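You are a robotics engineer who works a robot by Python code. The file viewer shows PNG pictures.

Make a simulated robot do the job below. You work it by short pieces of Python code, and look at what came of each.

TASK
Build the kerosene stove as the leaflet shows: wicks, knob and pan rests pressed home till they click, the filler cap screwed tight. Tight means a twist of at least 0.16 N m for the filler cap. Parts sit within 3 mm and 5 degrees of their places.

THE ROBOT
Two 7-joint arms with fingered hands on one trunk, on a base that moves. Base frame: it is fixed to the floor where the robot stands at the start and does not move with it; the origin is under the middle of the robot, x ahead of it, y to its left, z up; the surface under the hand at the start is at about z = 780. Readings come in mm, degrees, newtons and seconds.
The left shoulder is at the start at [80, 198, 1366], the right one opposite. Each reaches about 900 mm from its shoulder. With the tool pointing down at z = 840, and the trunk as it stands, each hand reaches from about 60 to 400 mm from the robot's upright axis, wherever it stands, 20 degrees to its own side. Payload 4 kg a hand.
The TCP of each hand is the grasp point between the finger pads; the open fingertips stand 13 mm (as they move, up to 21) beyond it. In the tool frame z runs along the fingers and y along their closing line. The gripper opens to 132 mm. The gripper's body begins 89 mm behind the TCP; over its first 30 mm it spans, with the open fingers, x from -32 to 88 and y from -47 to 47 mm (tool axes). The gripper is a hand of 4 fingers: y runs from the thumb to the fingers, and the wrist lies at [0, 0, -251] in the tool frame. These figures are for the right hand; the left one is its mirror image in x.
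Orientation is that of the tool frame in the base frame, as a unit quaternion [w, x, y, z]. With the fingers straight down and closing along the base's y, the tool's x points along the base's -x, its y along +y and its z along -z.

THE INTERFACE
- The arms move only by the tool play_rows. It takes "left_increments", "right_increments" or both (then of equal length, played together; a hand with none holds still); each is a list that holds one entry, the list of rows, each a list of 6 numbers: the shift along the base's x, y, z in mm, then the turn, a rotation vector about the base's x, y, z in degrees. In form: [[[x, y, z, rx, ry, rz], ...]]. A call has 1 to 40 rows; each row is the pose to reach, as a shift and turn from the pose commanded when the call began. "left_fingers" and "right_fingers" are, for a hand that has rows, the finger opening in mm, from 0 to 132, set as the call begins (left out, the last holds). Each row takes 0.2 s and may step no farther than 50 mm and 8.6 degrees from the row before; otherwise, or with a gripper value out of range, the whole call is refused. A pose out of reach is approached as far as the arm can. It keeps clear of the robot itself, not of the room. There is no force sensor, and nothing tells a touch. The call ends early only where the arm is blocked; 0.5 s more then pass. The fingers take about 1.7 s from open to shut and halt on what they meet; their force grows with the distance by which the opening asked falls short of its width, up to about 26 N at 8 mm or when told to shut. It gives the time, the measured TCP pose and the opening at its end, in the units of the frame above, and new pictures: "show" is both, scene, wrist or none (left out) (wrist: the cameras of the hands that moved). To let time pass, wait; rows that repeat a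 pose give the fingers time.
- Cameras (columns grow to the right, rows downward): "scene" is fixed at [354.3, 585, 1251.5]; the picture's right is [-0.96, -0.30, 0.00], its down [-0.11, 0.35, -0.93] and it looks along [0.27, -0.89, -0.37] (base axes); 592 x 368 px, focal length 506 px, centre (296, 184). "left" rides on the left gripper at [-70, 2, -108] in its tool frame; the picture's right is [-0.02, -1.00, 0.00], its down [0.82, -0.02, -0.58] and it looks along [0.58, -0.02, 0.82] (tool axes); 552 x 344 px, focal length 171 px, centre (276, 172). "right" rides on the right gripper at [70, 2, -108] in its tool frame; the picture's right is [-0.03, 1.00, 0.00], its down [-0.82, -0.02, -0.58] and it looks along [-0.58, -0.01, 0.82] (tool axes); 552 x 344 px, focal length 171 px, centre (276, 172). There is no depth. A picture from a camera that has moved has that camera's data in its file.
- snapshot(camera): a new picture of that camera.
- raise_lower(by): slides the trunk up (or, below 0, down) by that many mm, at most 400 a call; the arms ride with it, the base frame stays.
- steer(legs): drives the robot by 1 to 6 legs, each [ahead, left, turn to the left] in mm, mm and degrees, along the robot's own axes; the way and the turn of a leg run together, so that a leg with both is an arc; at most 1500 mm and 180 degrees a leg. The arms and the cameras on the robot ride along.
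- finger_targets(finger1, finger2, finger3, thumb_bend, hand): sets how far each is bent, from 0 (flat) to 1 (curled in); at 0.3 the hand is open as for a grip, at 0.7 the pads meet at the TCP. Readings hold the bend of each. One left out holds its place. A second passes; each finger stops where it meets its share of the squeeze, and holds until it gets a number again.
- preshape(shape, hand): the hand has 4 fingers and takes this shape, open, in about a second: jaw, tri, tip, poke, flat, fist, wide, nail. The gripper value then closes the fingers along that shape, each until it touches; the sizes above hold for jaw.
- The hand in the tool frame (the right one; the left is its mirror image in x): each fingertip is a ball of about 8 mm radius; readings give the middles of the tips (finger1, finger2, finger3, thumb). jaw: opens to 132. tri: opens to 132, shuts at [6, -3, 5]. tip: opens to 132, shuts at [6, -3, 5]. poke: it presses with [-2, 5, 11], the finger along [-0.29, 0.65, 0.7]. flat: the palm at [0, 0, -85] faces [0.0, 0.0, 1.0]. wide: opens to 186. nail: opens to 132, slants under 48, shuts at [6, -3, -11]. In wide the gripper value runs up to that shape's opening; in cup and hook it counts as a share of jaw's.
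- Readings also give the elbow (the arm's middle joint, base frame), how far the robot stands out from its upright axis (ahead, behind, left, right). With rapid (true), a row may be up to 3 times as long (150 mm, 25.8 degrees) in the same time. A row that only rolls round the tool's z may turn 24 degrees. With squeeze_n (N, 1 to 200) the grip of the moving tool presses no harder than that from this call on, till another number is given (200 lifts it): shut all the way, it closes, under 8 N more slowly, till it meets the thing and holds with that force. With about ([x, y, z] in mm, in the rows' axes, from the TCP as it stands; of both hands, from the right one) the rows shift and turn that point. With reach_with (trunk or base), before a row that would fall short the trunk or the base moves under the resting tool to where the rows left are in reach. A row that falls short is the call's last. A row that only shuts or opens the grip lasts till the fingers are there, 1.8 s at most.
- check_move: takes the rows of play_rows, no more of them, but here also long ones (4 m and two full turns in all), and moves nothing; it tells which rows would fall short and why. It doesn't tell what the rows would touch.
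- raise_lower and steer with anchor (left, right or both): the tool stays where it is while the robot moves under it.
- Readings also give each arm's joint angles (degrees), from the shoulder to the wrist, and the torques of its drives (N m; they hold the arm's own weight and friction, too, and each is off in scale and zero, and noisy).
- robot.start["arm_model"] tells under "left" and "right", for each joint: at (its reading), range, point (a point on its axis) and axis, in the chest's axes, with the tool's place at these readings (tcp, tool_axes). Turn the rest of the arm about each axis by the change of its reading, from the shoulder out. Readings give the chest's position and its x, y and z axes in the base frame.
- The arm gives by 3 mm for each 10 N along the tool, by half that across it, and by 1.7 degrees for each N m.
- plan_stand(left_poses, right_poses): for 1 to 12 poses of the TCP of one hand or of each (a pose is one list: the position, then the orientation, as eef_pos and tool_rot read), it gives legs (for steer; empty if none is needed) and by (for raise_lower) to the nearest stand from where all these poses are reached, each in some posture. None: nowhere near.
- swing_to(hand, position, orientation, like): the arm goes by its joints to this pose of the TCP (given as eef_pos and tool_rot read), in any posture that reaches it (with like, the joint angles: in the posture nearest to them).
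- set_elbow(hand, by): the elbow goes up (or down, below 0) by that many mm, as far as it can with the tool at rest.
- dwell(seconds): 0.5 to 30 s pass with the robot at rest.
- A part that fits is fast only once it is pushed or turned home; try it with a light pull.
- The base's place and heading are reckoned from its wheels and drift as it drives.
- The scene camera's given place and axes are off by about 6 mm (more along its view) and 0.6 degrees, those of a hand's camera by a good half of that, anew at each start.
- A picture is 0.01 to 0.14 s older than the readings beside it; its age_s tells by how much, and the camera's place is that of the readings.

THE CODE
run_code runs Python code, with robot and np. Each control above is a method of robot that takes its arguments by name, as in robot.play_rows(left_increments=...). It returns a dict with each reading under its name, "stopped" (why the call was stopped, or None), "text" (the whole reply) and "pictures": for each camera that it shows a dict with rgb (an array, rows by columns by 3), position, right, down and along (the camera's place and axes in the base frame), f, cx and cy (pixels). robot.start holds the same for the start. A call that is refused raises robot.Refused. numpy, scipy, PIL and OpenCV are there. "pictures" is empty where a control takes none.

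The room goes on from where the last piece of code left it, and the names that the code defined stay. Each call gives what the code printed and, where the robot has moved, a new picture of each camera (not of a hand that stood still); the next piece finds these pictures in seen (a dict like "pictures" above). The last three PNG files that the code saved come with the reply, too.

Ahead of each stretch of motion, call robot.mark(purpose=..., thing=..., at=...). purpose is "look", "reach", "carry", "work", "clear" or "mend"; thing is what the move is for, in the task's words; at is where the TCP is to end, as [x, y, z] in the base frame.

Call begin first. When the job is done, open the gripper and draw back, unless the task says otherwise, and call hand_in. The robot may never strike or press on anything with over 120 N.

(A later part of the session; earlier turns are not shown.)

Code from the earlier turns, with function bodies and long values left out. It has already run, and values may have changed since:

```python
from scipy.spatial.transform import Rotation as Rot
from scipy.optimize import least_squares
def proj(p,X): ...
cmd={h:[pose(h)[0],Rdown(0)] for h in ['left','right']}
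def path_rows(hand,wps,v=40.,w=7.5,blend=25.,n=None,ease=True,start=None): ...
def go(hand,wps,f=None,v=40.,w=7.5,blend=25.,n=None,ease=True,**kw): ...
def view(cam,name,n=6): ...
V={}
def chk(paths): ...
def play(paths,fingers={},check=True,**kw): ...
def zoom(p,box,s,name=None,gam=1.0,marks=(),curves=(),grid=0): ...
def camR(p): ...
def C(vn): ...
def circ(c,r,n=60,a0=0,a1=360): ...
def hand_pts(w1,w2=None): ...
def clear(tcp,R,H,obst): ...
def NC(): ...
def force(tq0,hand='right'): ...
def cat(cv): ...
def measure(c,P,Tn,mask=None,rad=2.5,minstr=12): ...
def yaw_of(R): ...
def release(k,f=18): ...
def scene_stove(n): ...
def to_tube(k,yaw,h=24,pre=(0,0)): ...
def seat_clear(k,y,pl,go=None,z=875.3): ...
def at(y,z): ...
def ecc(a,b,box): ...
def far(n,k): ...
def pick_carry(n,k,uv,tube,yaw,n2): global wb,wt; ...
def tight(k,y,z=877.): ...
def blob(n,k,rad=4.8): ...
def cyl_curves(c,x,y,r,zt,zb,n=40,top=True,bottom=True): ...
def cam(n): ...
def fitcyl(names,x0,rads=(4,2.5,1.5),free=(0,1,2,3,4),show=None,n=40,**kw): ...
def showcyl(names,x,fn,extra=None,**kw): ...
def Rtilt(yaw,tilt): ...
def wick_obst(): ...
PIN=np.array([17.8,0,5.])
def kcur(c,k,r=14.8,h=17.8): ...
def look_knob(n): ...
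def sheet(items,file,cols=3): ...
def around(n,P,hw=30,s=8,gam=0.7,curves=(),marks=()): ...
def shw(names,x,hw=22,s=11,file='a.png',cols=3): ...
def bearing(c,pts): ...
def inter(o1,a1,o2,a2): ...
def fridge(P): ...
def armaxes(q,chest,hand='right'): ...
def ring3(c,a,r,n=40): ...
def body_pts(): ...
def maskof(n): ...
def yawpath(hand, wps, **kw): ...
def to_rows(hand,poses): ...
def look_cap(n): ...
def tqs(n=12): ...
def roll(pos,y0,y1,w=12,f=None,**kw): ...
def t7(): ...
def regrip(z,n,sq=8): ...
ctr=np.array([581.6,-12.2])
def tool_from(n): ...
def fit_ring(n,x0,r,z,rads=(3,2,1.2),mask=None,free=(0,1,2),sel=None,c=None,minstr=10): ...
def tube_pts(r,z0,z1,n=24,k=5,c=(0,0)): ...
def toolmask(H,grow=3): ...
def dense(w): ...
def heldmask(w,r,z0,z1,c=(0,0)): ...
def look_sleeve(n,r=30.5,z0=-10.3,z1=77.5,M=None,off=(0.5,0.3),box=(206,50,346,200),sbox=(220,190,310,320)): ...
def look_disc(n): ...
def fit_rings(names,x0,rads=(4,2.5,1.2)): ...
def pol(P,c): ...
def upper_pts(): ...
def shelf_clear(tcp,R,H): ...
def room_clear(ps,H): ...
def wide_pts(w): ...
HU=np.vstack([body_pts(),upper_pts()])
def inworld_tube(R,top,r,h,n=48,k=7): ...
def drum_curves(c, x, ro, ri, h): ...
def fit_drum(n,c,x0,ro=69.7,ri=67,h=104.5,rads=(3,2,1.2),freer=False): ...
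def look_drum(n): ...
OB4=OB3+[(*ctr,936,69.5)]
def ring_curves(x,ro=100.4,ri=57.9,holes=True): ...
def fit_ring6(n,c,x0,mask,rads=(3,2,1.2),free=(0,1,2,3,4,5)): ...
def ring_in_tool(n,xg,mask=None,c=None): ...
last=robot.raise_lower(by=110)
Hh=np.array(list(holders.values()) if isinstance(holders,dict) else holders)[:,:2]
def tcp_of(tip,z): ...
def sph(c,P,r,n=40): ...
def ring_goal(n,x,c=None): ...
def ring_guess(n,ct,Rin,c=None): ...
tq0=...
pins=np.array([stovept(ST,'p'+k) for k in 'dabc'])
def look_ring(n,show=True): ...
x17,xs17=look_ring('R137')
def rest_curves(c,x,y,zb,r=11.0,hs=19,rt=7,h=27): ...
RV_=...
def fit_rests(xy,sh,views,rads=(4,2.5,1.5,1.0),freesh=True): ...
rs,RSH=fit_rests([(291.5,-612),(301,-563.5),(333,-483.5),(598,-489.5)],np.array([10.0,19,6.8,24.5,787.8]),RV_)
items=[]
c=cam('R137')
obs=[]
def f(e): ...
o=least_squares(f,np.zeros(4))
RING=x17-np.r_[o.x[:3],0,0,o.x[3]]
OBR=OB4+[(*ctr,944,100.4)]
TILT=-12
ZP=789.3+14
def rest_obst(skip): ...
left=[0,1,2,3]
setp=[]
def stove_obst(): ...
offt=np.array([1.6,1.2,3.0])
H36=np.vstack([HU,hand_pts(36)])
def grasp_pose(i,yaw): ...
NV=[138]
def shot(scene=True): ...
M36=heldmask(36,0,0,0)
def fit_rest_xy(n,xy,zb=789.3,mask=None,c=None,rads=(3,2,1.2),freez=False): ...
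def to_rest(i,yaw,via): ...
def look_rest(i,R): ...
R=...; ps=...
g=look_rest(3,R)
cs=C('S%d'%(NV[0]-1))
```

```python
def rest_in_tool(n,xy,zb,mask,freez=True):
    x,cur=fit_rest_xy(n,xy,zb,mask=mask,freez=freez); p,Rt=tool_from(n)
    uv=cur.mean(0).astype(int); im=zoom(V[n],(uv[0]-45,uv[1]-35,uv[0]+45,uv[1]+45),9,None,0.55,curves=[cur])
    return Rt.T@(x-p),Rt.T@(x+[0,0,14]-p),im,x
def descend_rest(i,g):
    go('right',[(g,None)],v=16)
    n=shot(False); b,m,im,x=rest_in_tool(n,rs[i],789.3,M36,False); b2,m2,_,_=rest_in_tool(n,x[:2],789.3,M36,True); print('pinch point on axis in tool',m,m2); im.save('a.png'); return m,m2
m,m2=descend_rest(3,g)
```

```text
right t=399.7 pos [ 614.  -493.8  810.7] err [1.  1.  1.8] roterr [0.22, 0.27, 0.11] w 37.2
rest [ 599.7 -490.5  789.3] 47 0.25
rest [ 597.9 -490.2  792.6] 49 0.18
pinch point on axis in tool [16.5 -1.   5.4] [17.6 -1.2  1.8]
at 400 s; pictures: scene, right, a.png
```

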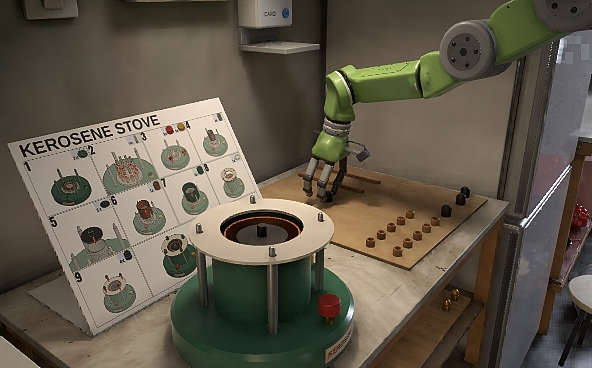

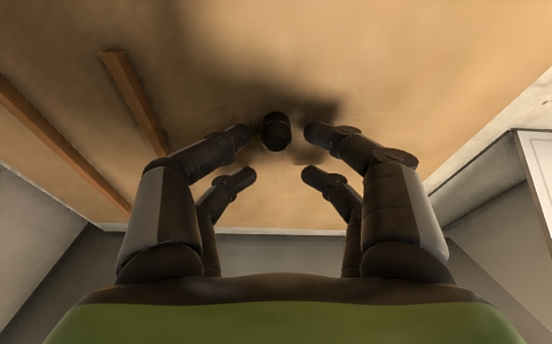

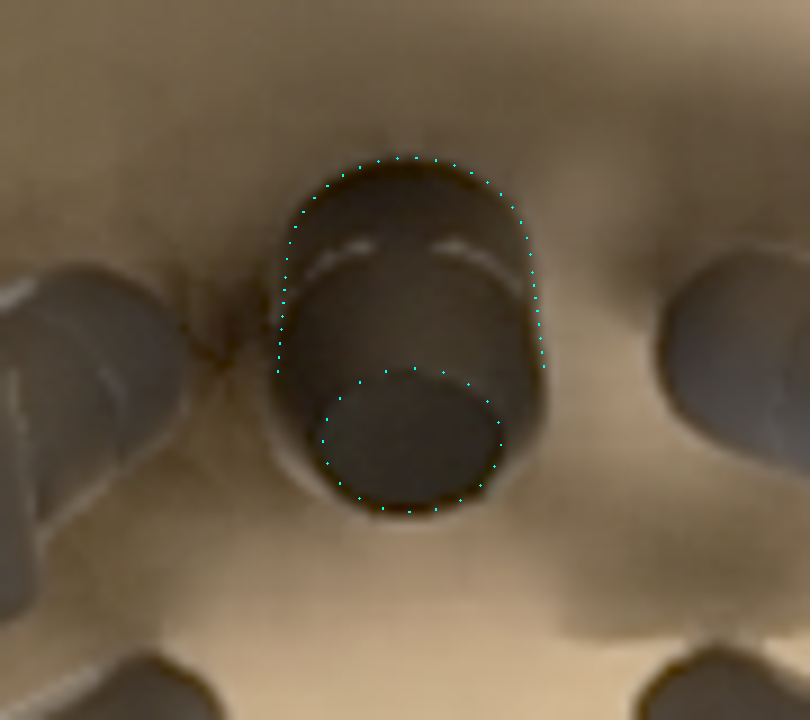

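```python
M12=heldmask(12,0,0,0)
def grip_rest(i):
    g=cmd['right'][0].copy(); go('right',[(g,None)],f=0,n=1,squeeze_n=15)
    ft=np.array(last['right_fingertips'])
    if ft[0,1]-ft[3,1]>33.5: go('right',[(g,None)],n=2); ft=np.array(last['right_fingertips'])
    print(ft.tolist()); assert 24<ft[0,1]-ft[3,1]<35
    n=shot(False); b,m,im,x=rest_in_tool(n,rs[i],789.3,M12,False); print('bottom in tool',b,'pinch',m); im.save('c.png'); return b
YP=17
def carry_rest(i,k,b,via):
    R=Rtilt(YP,TILT); hv=pins[k]+[0,0,5.5]-R@b-offt
    Hh_=np.vstack([HU,hand_pts(12),[[*(b+R.T@[0,0,10]),10.5]]])
    ps=path_rows('right',[(cmd['right'][0]+[0,0,45],None)]+via(hv,R)+[(hv+[0,0,22],R),(hv,R)],v=40,blend=14)
    ob=[o for o in stove_obst() if np.hypot(o[0]-pins[k][0],o[1]-pins[k][1])>1]+rest_obst(i)
    cl=min(clear(p_+offt,R_,Hh_,ob) for p_,R_ in ps[1:]); rc=room_clear([(p_+offt,R_) for p_,R_ in ps],Hh_); print(len(ps),'clear',round(cl,1),rc)
    assert cl>8 and rc.min()>12
    robot.mark(purpose='carry',thing='pan rest',at=list(hv)); play({'right':ps})
    global tq0; tq0=np.array(last['right_joint torques'])
MRest=heldmask(12,11,-8,20,(19,0))
def look_pin(k,b):
    n=shot(); c0=cam(n)
    x=fit_ring6(n,c0,RING,MRest,rads=(4,2.5,1.5,1.2),free=(0,1,2))
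    c=dict(c0); c['position']=c0['position']-(x[:3]-RING[:3]); Rt=camR(c)@camR(NC()).T; p=c['position']-Rt@NC()['position']
    bw=p+Rt@b; xr_,cur=fit_rest_xy(n,bw[:2],bw[2],mask=M12,c=c,rads=(2,1.2)); V[n]['ringcam']=c
    print('tool-cmd',p-cmd['right'][0],'rest bottom',bw,'refit',xr_,'pin',pins[k],'F',force(tq0),last['right_fingertips'][0],last['right_fingertips'][3])
    uv=cur.mean(0).astype(int); ideal=lambda c_,z:proj(c_,cat(rest_curves(c_,*pins[k][:2],z,10.3,19,6.6,23.4))[0])
    a=zoom(V[n],(uv[0]-35,uv[1]-45,uv[0]+35,uv[1]+35),10,None,0.55,curves=[(ideal(c,bw[2]),(255,255,0)),(proj(c,circ([*pins[k][:2],944],3.5,20)),(255,0,255))])
    cs=C('S'+n[1:]); uv=proj(cs,pins[k][None])[0].astype(int)
    b_=zoom(V['S'+n[1:]],(uv[0]-20,uv[1]-28,uv[0]+20,uv[1]+17),17.5,None,0.6,curves=[(ideal(cs,bw[2]),(255,255,0)),(proj(cs,circ(pins[k],2.3,14)),(255,0,255))])
    sheet([a,b_],'a.png',2); return xr_
b=grip_rest(3)
carry_rest(3,0,b,lambda hv,R:[(np.array([600,-330,960.]),Rtilt(-5,TILT)),(np.array([615,-170,1012.]),R),(hv+[-12,-45,27],R)])
xr_=look_pin(0,b)
```

```text
right t=401.2 pos [ 614.2 -494.2  811. ] err [1.2 0.6 2.1] roterr [0.22, 0.27, 0.11] w 15.9
right t=402.2 pos [ 614.2 -494.2  810.8] err [1.2 0.6 1.9] roterr [0.23, 0.27, -0.01] w 11.3
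[[18.5, 16.5, 3.7], [-17.3, 5.7, 4.6], [-18.2, -3.9, 5.6], [18.1, -16.3, 4.7]]
rest [ 599.8 -489.1  789.3] 22 0.18
bottom in tool [19.8  0.5 19.1] pinch [17.   0.5  5.4]
18 clear 17.0 [ 74.3 238.3 106.6]
right t=406.9 pos [669.9  33.7 983.3] err [1.4 1.5 1.9] roterr [0.07, -0.06, -0.0] w 11.2
ring [580.67 -11.85 943.47   0.     0.    29.74] 69 0.1
rest [655.5  28.9 961.9] 19 0.2
tool-cmd [1.8 0.8 3.4] rest bottom [655.4  29.  961.9] refit [655.5  28.9 961.9] pin [655.2  29.3 956. ] F (array([0., 0., 0.]), -0.0) [17.8, 15.6, 3.9] [18.1, -16.3, 4.7]
at 407 s; pictures: scene, right, c.png, a.png
```

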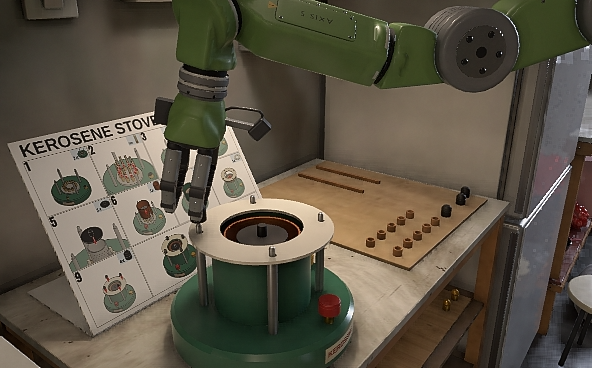

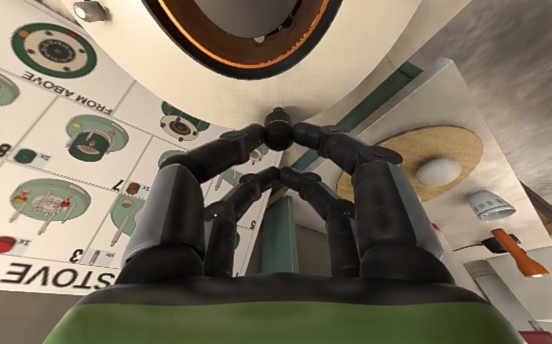

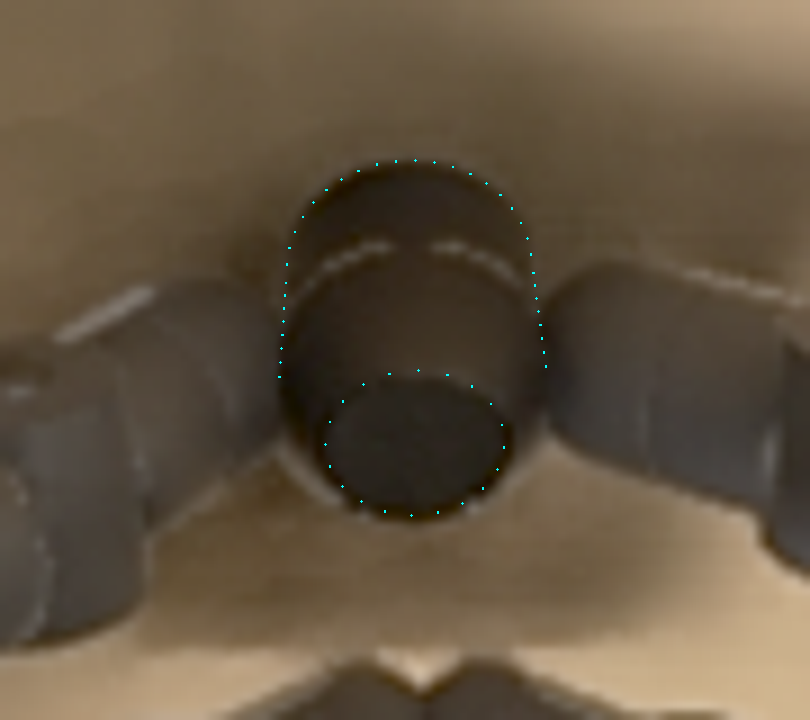

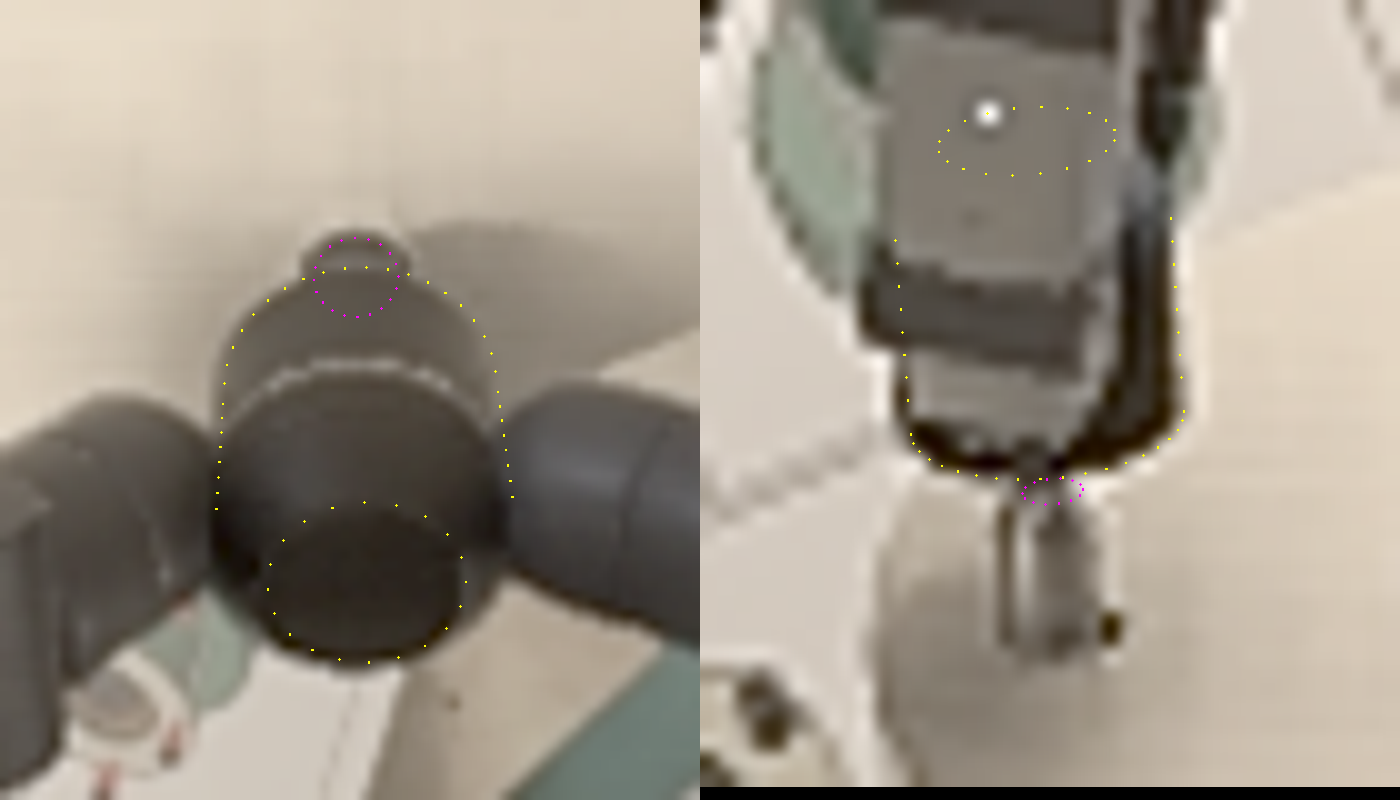

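```python
def press_rest(k,xr_,extra=7.0):
    d=np.r_[(pins[k][:2]-xr_[:2])*0.8,0]; p=cmd['right'][0]+d; dz=xr_[2]-944
    robot.mark(purpose='work',thing='pan rest',at=list(p-[0,0,dz+extra]))
    go('right',[(p-[0,0,2],None),(p-[0,0,dz-3.5],None)],v=4.5,blend=1); F=force(tq0); print('on the pin',F)
    if F[1]>4.5: print('not sliding on'); return None
    go('right',[(p-[0,0,dz+extra],None)],v=4.5); print('pressed',force(tq0))
    return p-[0,0,dz]
seat=press_rest(0,xr_)
xr2_=look_pin(0,b)
```

```text
right t=408.1 pos [669.4  34.3 969.4] err [1.2 1.7 2.4] roterr [-0.06, 0.04, -0.01] w 11.2
on the pin (array([ 1.9, -0.5,  0.4]), 1.5376219733287149)
right t=409.1 pos [671.5  34.1 965.3] err [3.3 1.5 8.8] roterr [0.09, -0.18, 0.01] w 11.4
pressed (array([ 1.1, -1.9,  9.5]), 10.034860006648454)
ring [582.48 -11.66 943.99   0.     0.    29.74] 64 0.1
rest [656.5  29.6 943.6] 16 0.08
tool-cmd [ 2.   1.1 10. ] rest bottom [655.5  29.7 943.6] refit [656.5  29.6 943.6] pin [655.2  29.3 956. ] F (array([ 1.1, -1.9,  9.5]), 10.034860006648454) [17.8, 15.6, 3.9] [18.1, -16.3, 4.7]
at 409 s; pictures: scene, right, a.png
```

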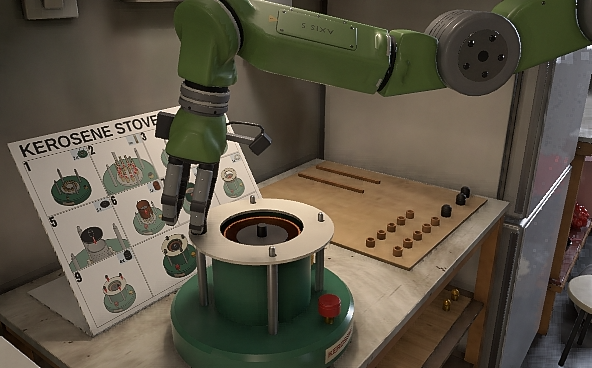

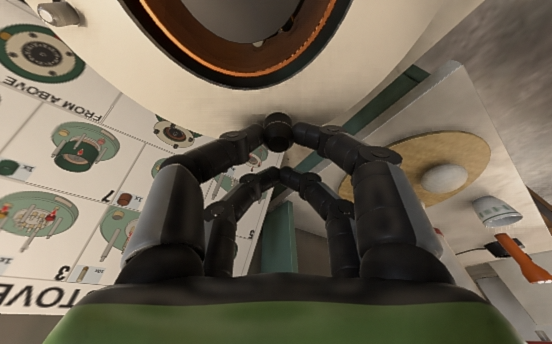

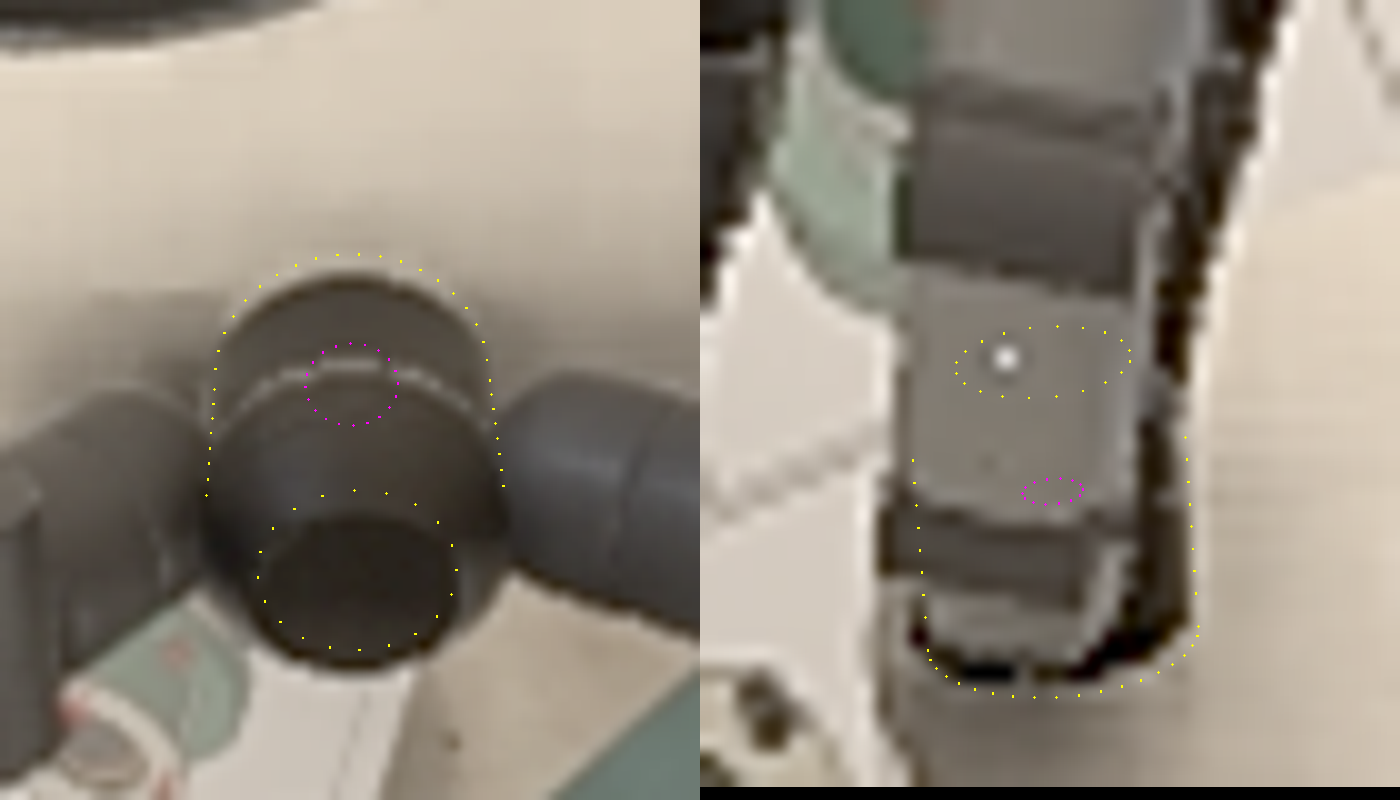

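```python
def pull_rest(k,seat,b):
    n0='R%d'%(NV[0]-1)
    go('right',[(seat-[0,0,0.8],None)],v=5,squeeze_n=1.7)
    n1=shot()
    go('right',[(seat+[0,0,4.2],None)],v=3)
    n2=shot(); print(force(tq0),last['right_fingertips'])
    ims=[]
    for n in (n1,n2):
        c0=cam(n); x=fit_ring6(n,c0,RING,MRest,rads=(4,2.5,1.5,1.2),free=(0,1,2)); c=dict(c0); c['position']=c0['position']-(x[:3]-RING[:3])
        Rt=camR(c)@camR(NC()).T; print('tool z',(c['position']-Rt@NC()['position'])[2].round(1))
        ims.append(zoom(V[n],(243,85,313,165),7,None,0.55,curves=[(proj(c,cat(rest_curves(c,*pins[k][:2],944.5,10.3,19,6.6,23.4))[0]),(255,255,0))]))
    for n in (n1,n2):
        cs=C('S'+n[1:]); uv=proj(cs,pins[k][None])[0].astype(int)
        ims.append(zoom(V['S'+n[1:]],(uv[0]-20,uv[1]-28,uv[0]+20,uv[1]+17),12.3,None,0.6,curves=[(proj(cs,cat(rest_curves(cs,*pins[k][:2],944.5,10.3,19,6.6,23.4))[0]),(255,255,0))]))
    sheet(ims,'a.png',2)
pull_rest(0,seat,b)
```

```text
right t=410.1 pos [671.3  34.6 966.5] err [3.1 2.  3.8] roterr [-0.09, 0.15, 0.1] w 11.5
right t=411.6 pos [669.7  33.6 970.8] err [1.5 1.  3.1] roterr [0.04, 0.17, 0.0] w 10.6
(array([-0.2,  0.4, -1.1]), -1.2730642098637812) [[18.1, 18.0, 5.0], [-17.1, 6.9, 6.9], [-17.9, -6.6, 4.4], [17.6, -17.9, 4.6]]
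ring [581.53 -11.57 943.64   0.     0.    29.74] 63 0.1
tool z 967.4
ring [581.86 -12.51 943.73   0.     0.    29.74] 71 0.11
tool z 971.1
at 412 s; pictures: scene, right, a.png
```

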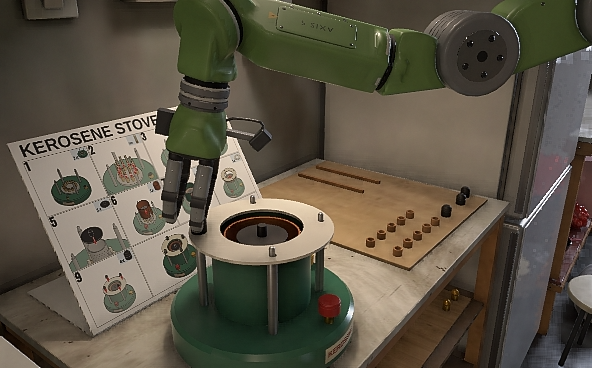

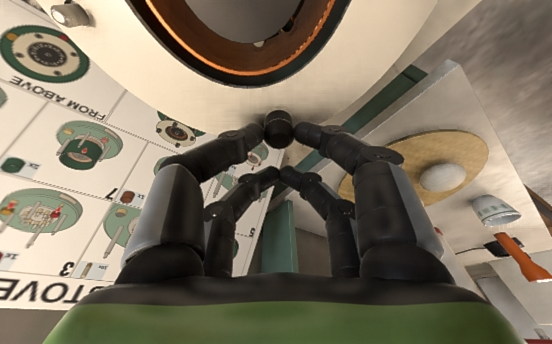

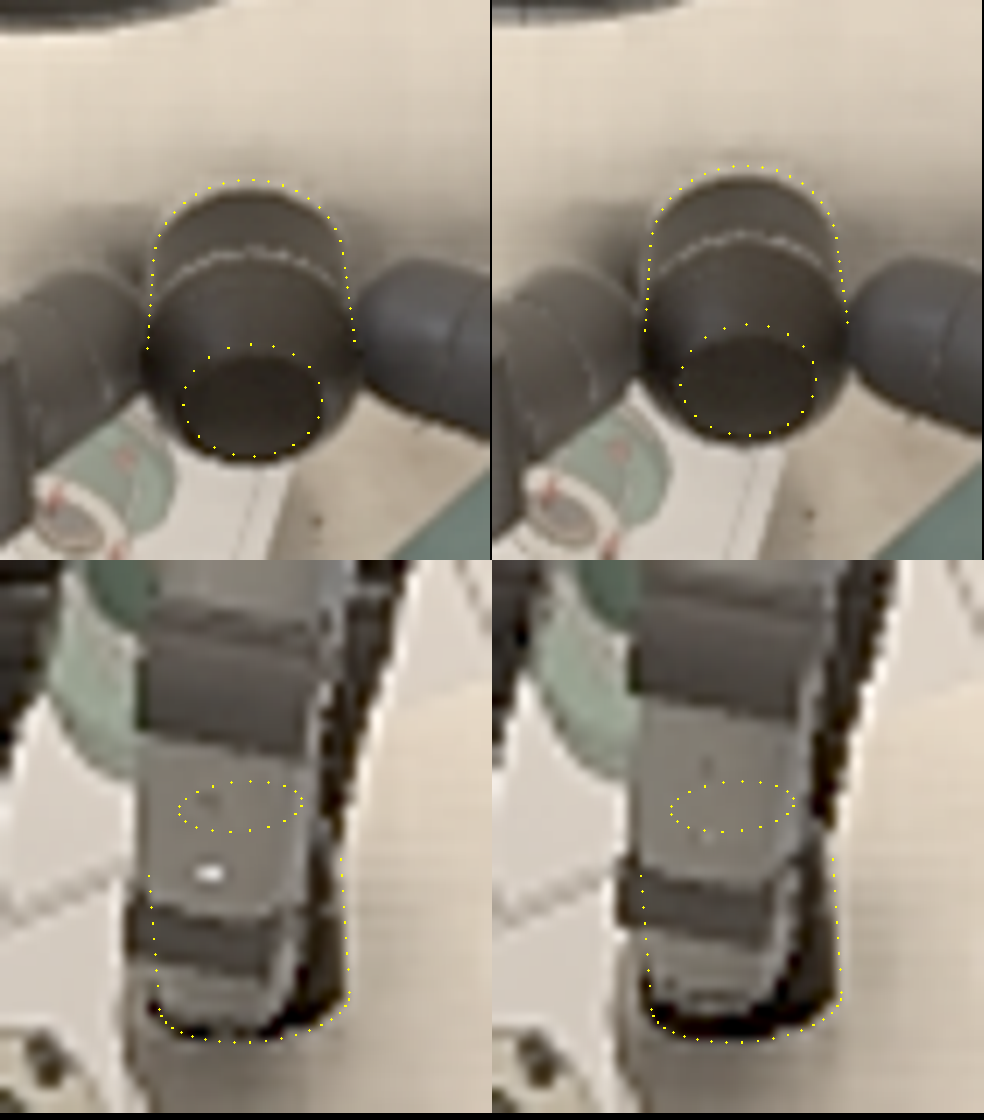

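```python
import inspect
left.remove(3); setp.append(0)
print(PIN,ZP)
for yaw in (-20,-25,-30,-35,-40):
    g,R=grasp_pose(2,yaw)
    print(yaw,g,round(clear(g+offt,R,H36,rest_obst(2)),1),room_clear([(g+offt,R)],H36))
g,R=grasp_pose(2,-30)
via=lambda g,R:[(np.array([590,-150,1015.]),Rtilt(0,-8)),(np.array([420,-420,960.]),R)]
wps=[(cmd['right'][0]+[0,0,42],None)]+via(g,R)+[(g+[0,0,60],R),(g+[0,0,32],R)]
ps=path_rows('right',wps,v=42,blend=16)
print(len(ps),min(clear(p_+offt,R_,H36,stove_obst()+rest_obst(-1)) for p_,R_ in ps[1:]),room_clear([(p_+offt,R_) for p_,R_ in ps],H36))
print(chk({'right':ps}))
print([np.round(p_).tolist() for p_,_ in ps])
```

```text
[17.8  0.   5. ] 803.3
-20 [ 346.4 -491.2  808.9] 10.7 [328.7 152.3 333. ]
-25 [ 345.8 -492.5  808.9] 10.5 [328.5 150.4 332.9]
-30 [ 345.1 -493.8  808.9] 10.7 [328.1 148.8 332.8]
-35 [ 344.4 -495.   808.9] 11.3 [327.4 147.6 332.9]
-40 [ 343.5 -496.1  808.9] 12.3 [326.5 146.8 333.4]
19 19.123974125801922 [223.8 148.8 156.3]
every row is in reach
right fingertips at the last pose, as now bent (base frame): [[341.0, -468.0, 835.0], [366.0, -496.0, 841.0], [360.0, -507.0, 842.0], [324.0, -499.0, 835.0]]
[[668.0, 33.0, 982.0], [664.0, 23.0, 1009.0], [648.0, -15.0, 1011.0], [631.0, -54.0, 1012.0], [615.0, -92.0, 1013.0], [598.0, -130.0, 1014.0], [579.0, -167.0, 1012.0], [557.0, -202.0, 1004.0], [535.0, -237.0, 997.0], [513.0, -272.0, 990.0], [491.0, -307.0, 983.0], [469.0, -341.0, 976.0], [447.0, -376.0, 969.0], [426.0, -411.0, 961.0], [403.0, -437.0, 940.0], [381.0, -459.0, 912.0], [358.0, -481.0, 885.0], [345.0, -494.0, 855.0], [345.0, -494.0, 841.0]]
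at 412 s; pictures: scene
```

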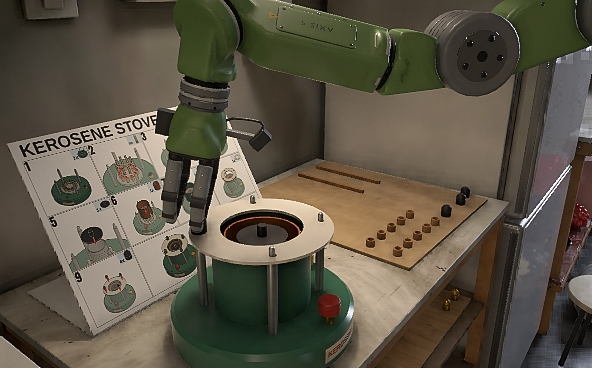

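```python
robot.mark(purpose='clear',thing='pan rest',at=list(cmd['right'][0]+[0,0,42]))
go('right',[(cmd['right'][0],None)],f=36,n=1,squeeze_n=15)
print(last['right_fingertips'])
ps,g,R=to_rest(2,-30,via)
play({'right':ps},{'right':36})
g=look_rest(2,R)
```

```text
right t=413.1 pos [669.8  34.  969.8] err [1.6 1.4 2.1] roterr [-0.07, 0.15, -0.01] w 35.4
[[17.8, 25.9, 5.0], [-17.6, 25.8, 6.4], [-17.9, -25.8, 5.8], [18.1, -25.7, 5.1]]
19 clear 19.1 [223.8 148.8 156.3]
right t=418.0 pos [ 344.9 -492.5  841.7] err [-0.2  1.3  0.8] roterr [-0.04, -0.11, 0.17] w 35.6
rest [ 332.9 -485.4  789.3] 46 0.24
off [0.6 1.6 3. ] grasp [ 346.4 -495.2  808.9]
at 418 s; pictures: scene, right, a.png
```

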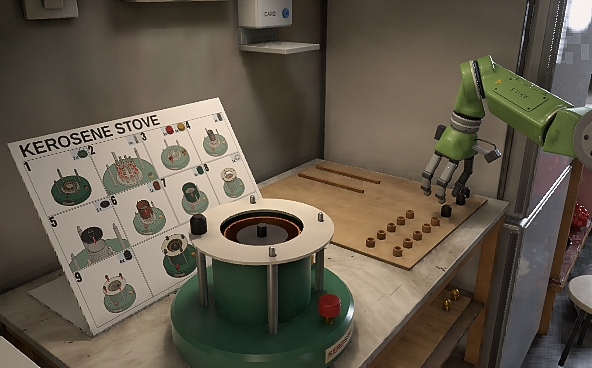

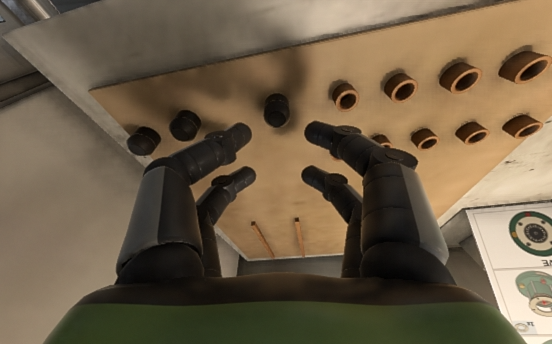

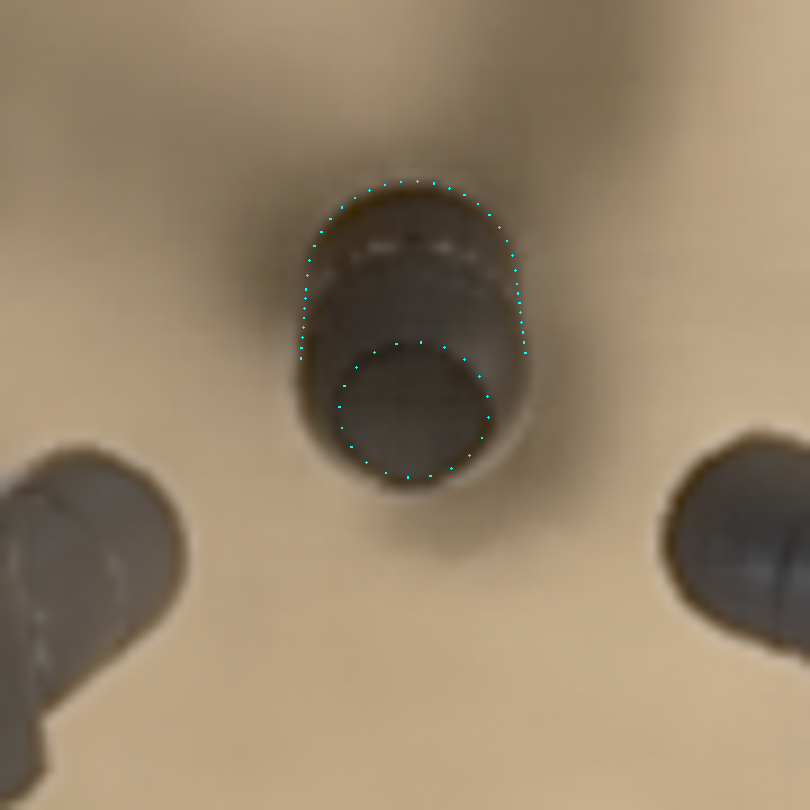

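```python
m,m2=descend_rest(2,g)
```

```text
right t=419.3 pos [ 348.7 -493.5  811.1] err [2.3 1.7 2.2] roterr [-0.04, -0.11, 0.17] w 35.6
rest [ 333.1 -485.3  789.3] 43 0.25
rest [ 331.5 -484.4  792.8] 47 0.18
pinch point on axis in tool [19.  -0.5  4.6] [20.  -0.4  0.8]
at 419 s; pictures: scene, right, a.png
```

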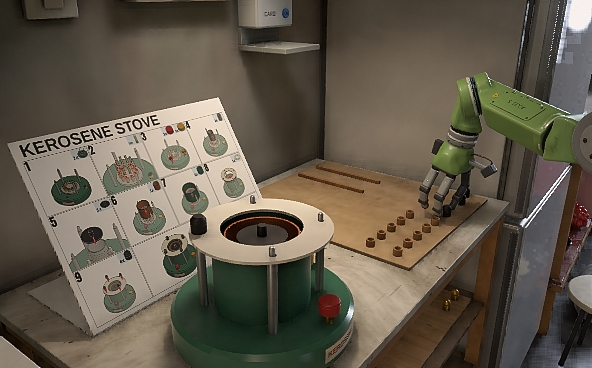

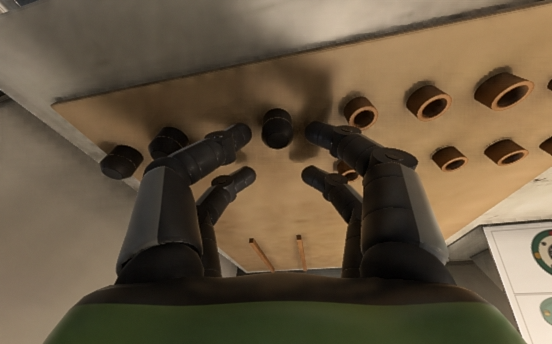

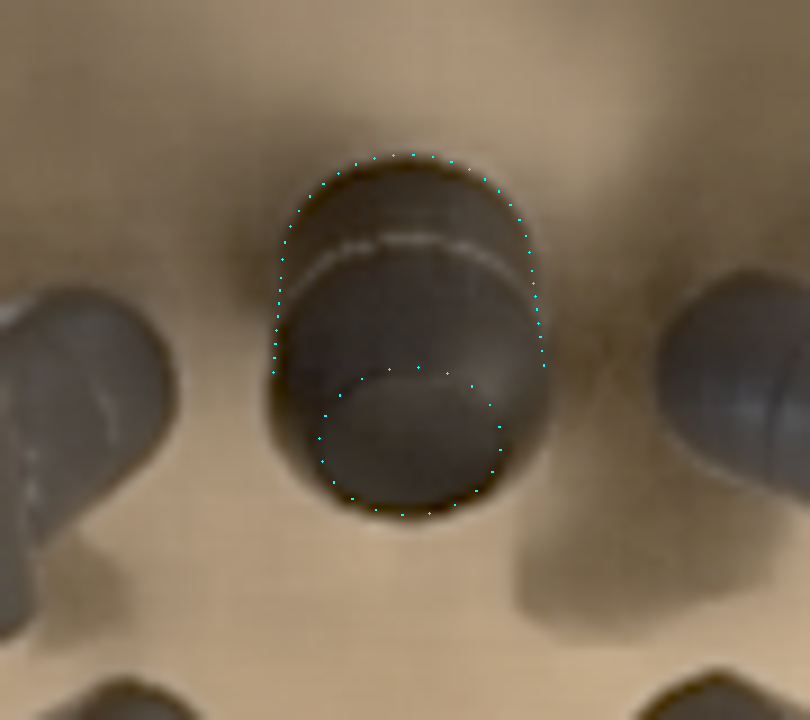

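```python
d=R[:,0].copy(); d[2]=0; d/=np.linalg.norm(d)
go('right',[(cmd['right'][0]+1.4*d,None)],n=1)
b=grip_rest(2)
```

```text
right t=419.7 pos [ 346.3 -493.3  811.2] err [1.1 1.2 2.3] roterr [-0.05, -0.1, 0.28] w 35.6
right t=421.0 pos [ 346.2 -493.2  810.9] err [1.  1.3 2. ] roterr [-0.04, -0.11, 0.17] w 15.7
right t=421.9 pos [ 346.2 -493.3  811. ] err [1.  1.2 2.1] roterr [-0.04, -0.11, 0.17] w 10.6
[[17.6, 16.4, 4.4], [-18.4, 7.0, 3.7], [-18.1, -4.0, 3.9], [17.9, -17.0, 5.5]]
rest [ 330.9 -484.2  789.3] 25 0.29
bottom in tool [20.8  0.1 18.2] pinch [17.9  0.2  4.5]
at 422 s; pictures: scene, right, c.png
```

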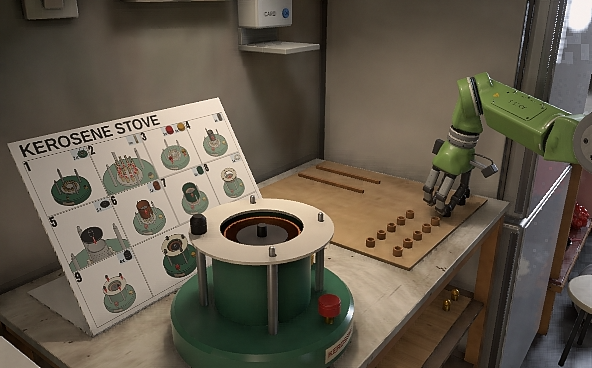

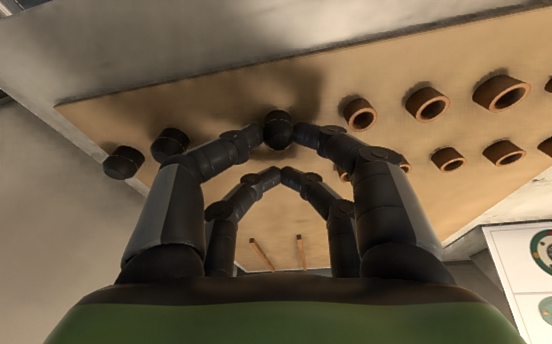

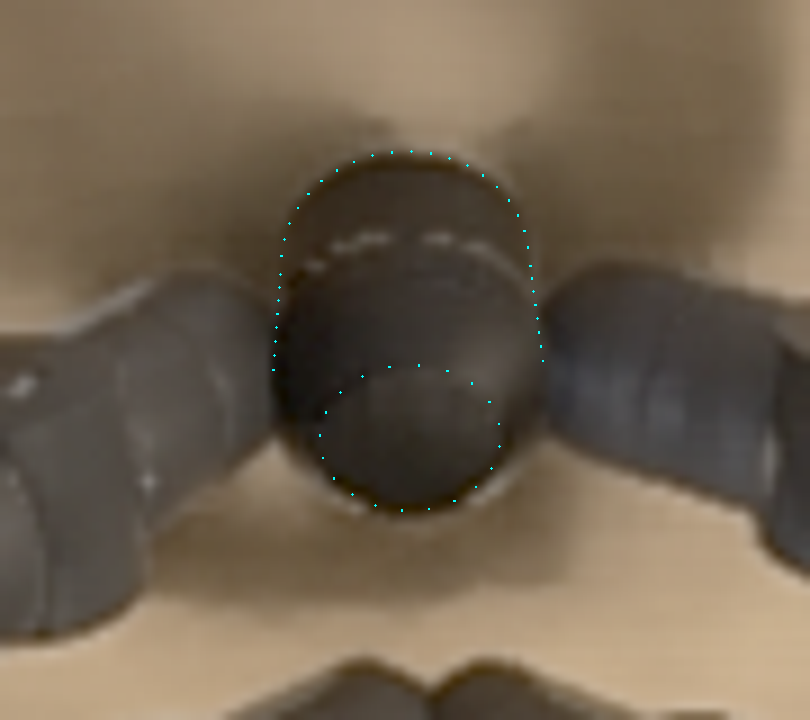

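```python
carry_rest(2,1,b,lambda hv,R_:[(np.array([425,-410,955.]),None),(np.array([520,-130,1008.]),R_),(hv+[0,-25,32],R_)])
xr_=look_pin(1,b)
```

```text
20 clear 17.0 [245.3 151.7 237.9]
right t=427.1 pos [556.3  66.5 983.8] err [2.  1.6 3.1] roterr [-0.05, 0.04, -0.12] w 10.5
ring [581.57 -11.89 944.58   0.     0.    29.74] 109 0.2
rest [540.5  61.7 961.6] 22 0.17
tool-cmd [1.9 1.2 3.1] rest bottom [540.4  61.5 961.6] refit [540.5  61.7 961.6] pin [540.   61.4 956. ] F (array([0., 0., 0.]), -0.0) [17.6, 16.4, 4.4] [17.9, -17.0, 5.5]
at 427 s; pictures: scene, right, a.png
```

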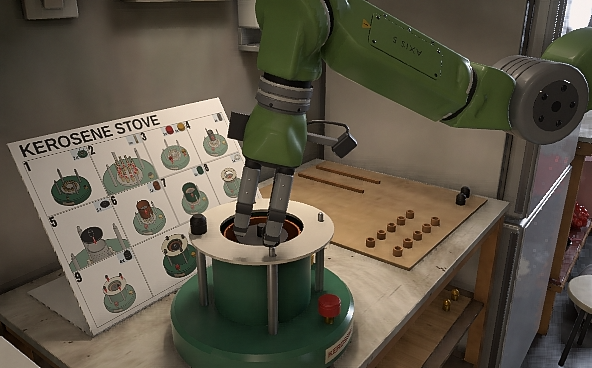

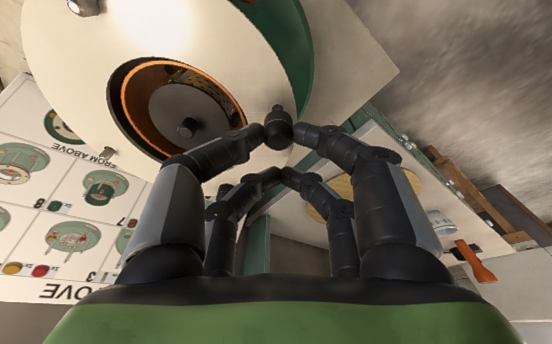

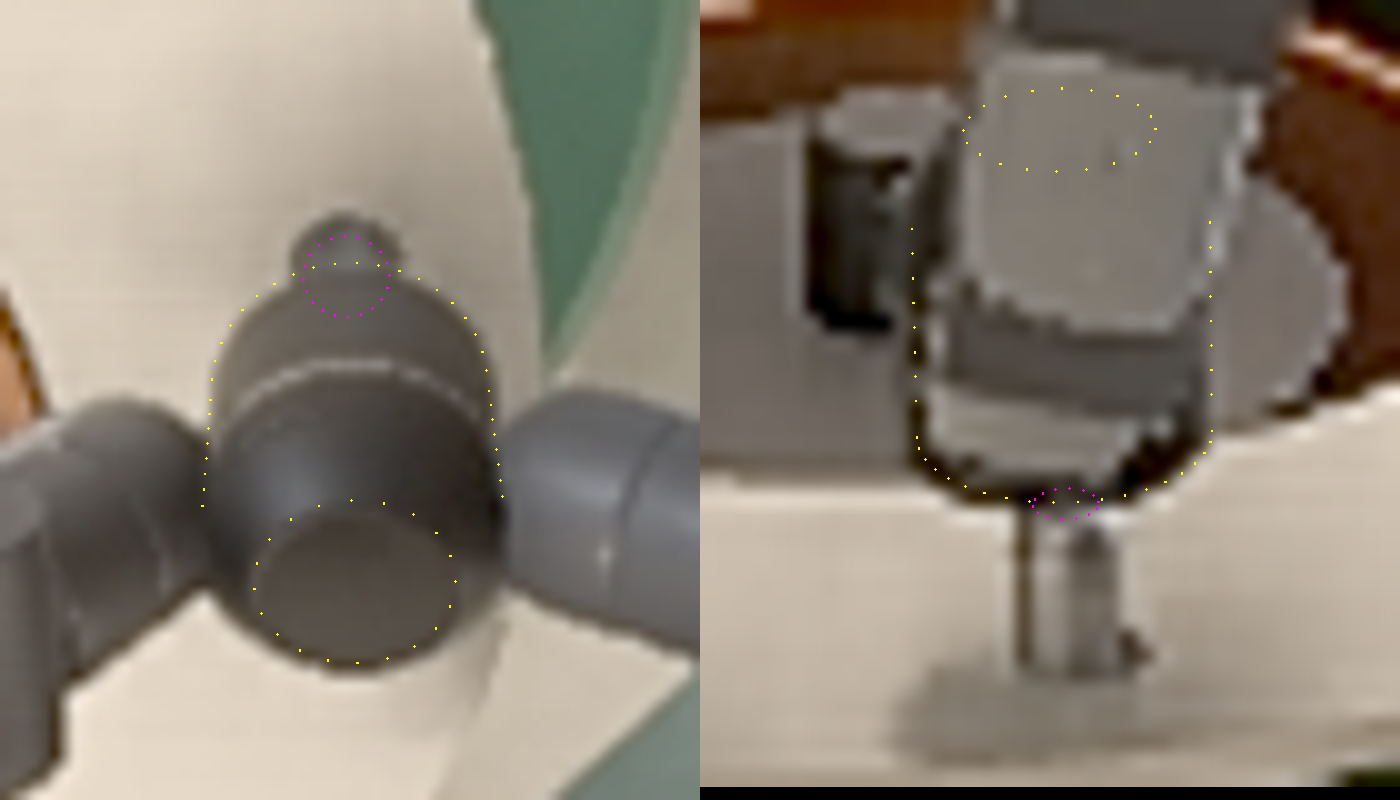

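```python
pins[1][:2]=[539.3,61.2]
seat=press_rest(1,xr_)
xr2=look_pin(1,b)
```

```text
right t=428.3 pos [555.3  66.7 969.7] err [1.9 2.2 3.1] roterr [-0.05, 0.04, -0.12] w 10.5
on the pin (array([ 0. , -0.5,  0.7]), 0.5674796314507293)
right t=429.2 pos [555.4  66.5 965.4] err [2.  2.  9.3] roterr [0.08, -0.18, 0.13] w 11.5
pressed (array([ 1.2, -2.5, 10.1]), 10.526474707694302)
ring [581.49 -11.79 944.79   0.     0.    29.74] 95 0.2
rest [540.3  61.4 943.8] 17 0.1
tool-cmd [ 1.8  1.3 10. ] rest bottom [539.4  61.2 943.8] refit [540.3  61.4 943.8] pin [539.3  61.2 956. ] F (array([ 1.2, -2.5, 10.1]), 10.526474707694302) [17.3, 16.1, 4.6] [18.3, -15.4, 4.3]
at 429 s; pictures: scene, right, a.png
```

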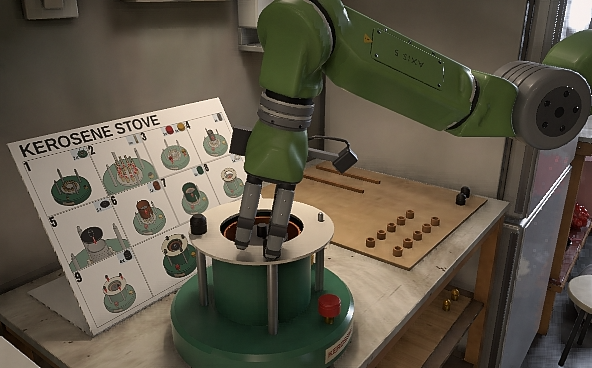

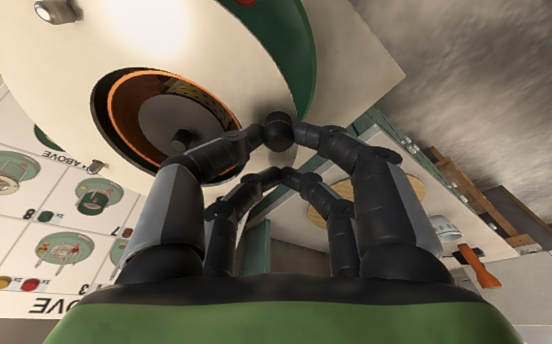

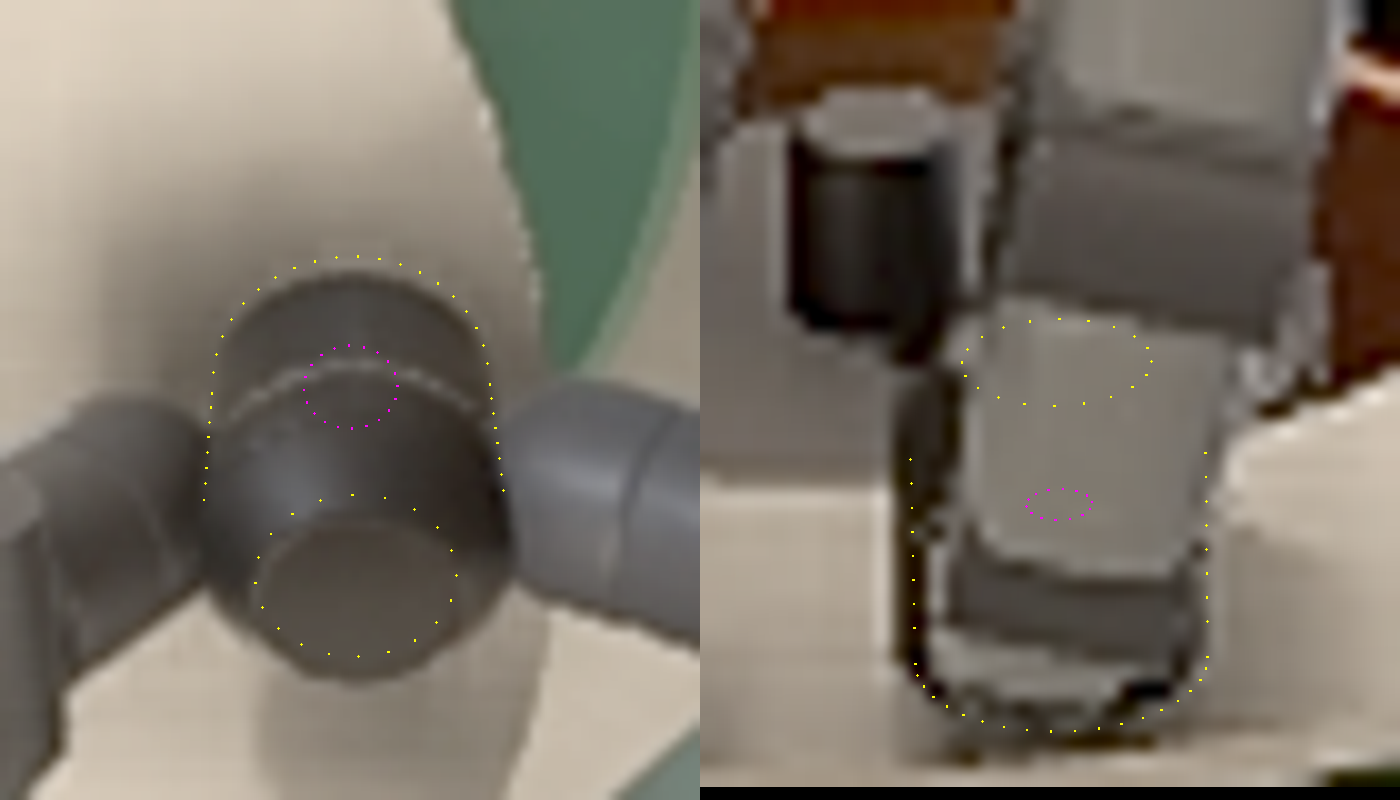

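```python
pins[1][:2]=[540.0,61.3]
pull_rest(1,seat,b)
```

```text
right t=430.3 pos [554.4  66.5 965.7] err [1.  2.  3.5] roterr [-0.06, 0.04, -0.01] w 10.5
right t=431.4 pos [555.9  65.3 969.3] err [2.5 0.8 2. ] roterr [-0.06, 0.04, -0.01] w 12.0
(array([ 1.4,  0.7, -1.7]), -0.7243423356422725) [[18.9, 18.1, 6.4], [-17.7, 10.1, 5.0], [-18.3, -4.5, 4.4], [19.1, -17.1, 4.0]]
ring [580.97 -12.82 943.78   0.     0.    29.74] 97 0.2
tool z 966.9
ring [581.39 -13.4  944.52   0.     0.    29.74] 97 0.19
tool z 970.1
at 431 s; pictures: scene, right, a.png
```

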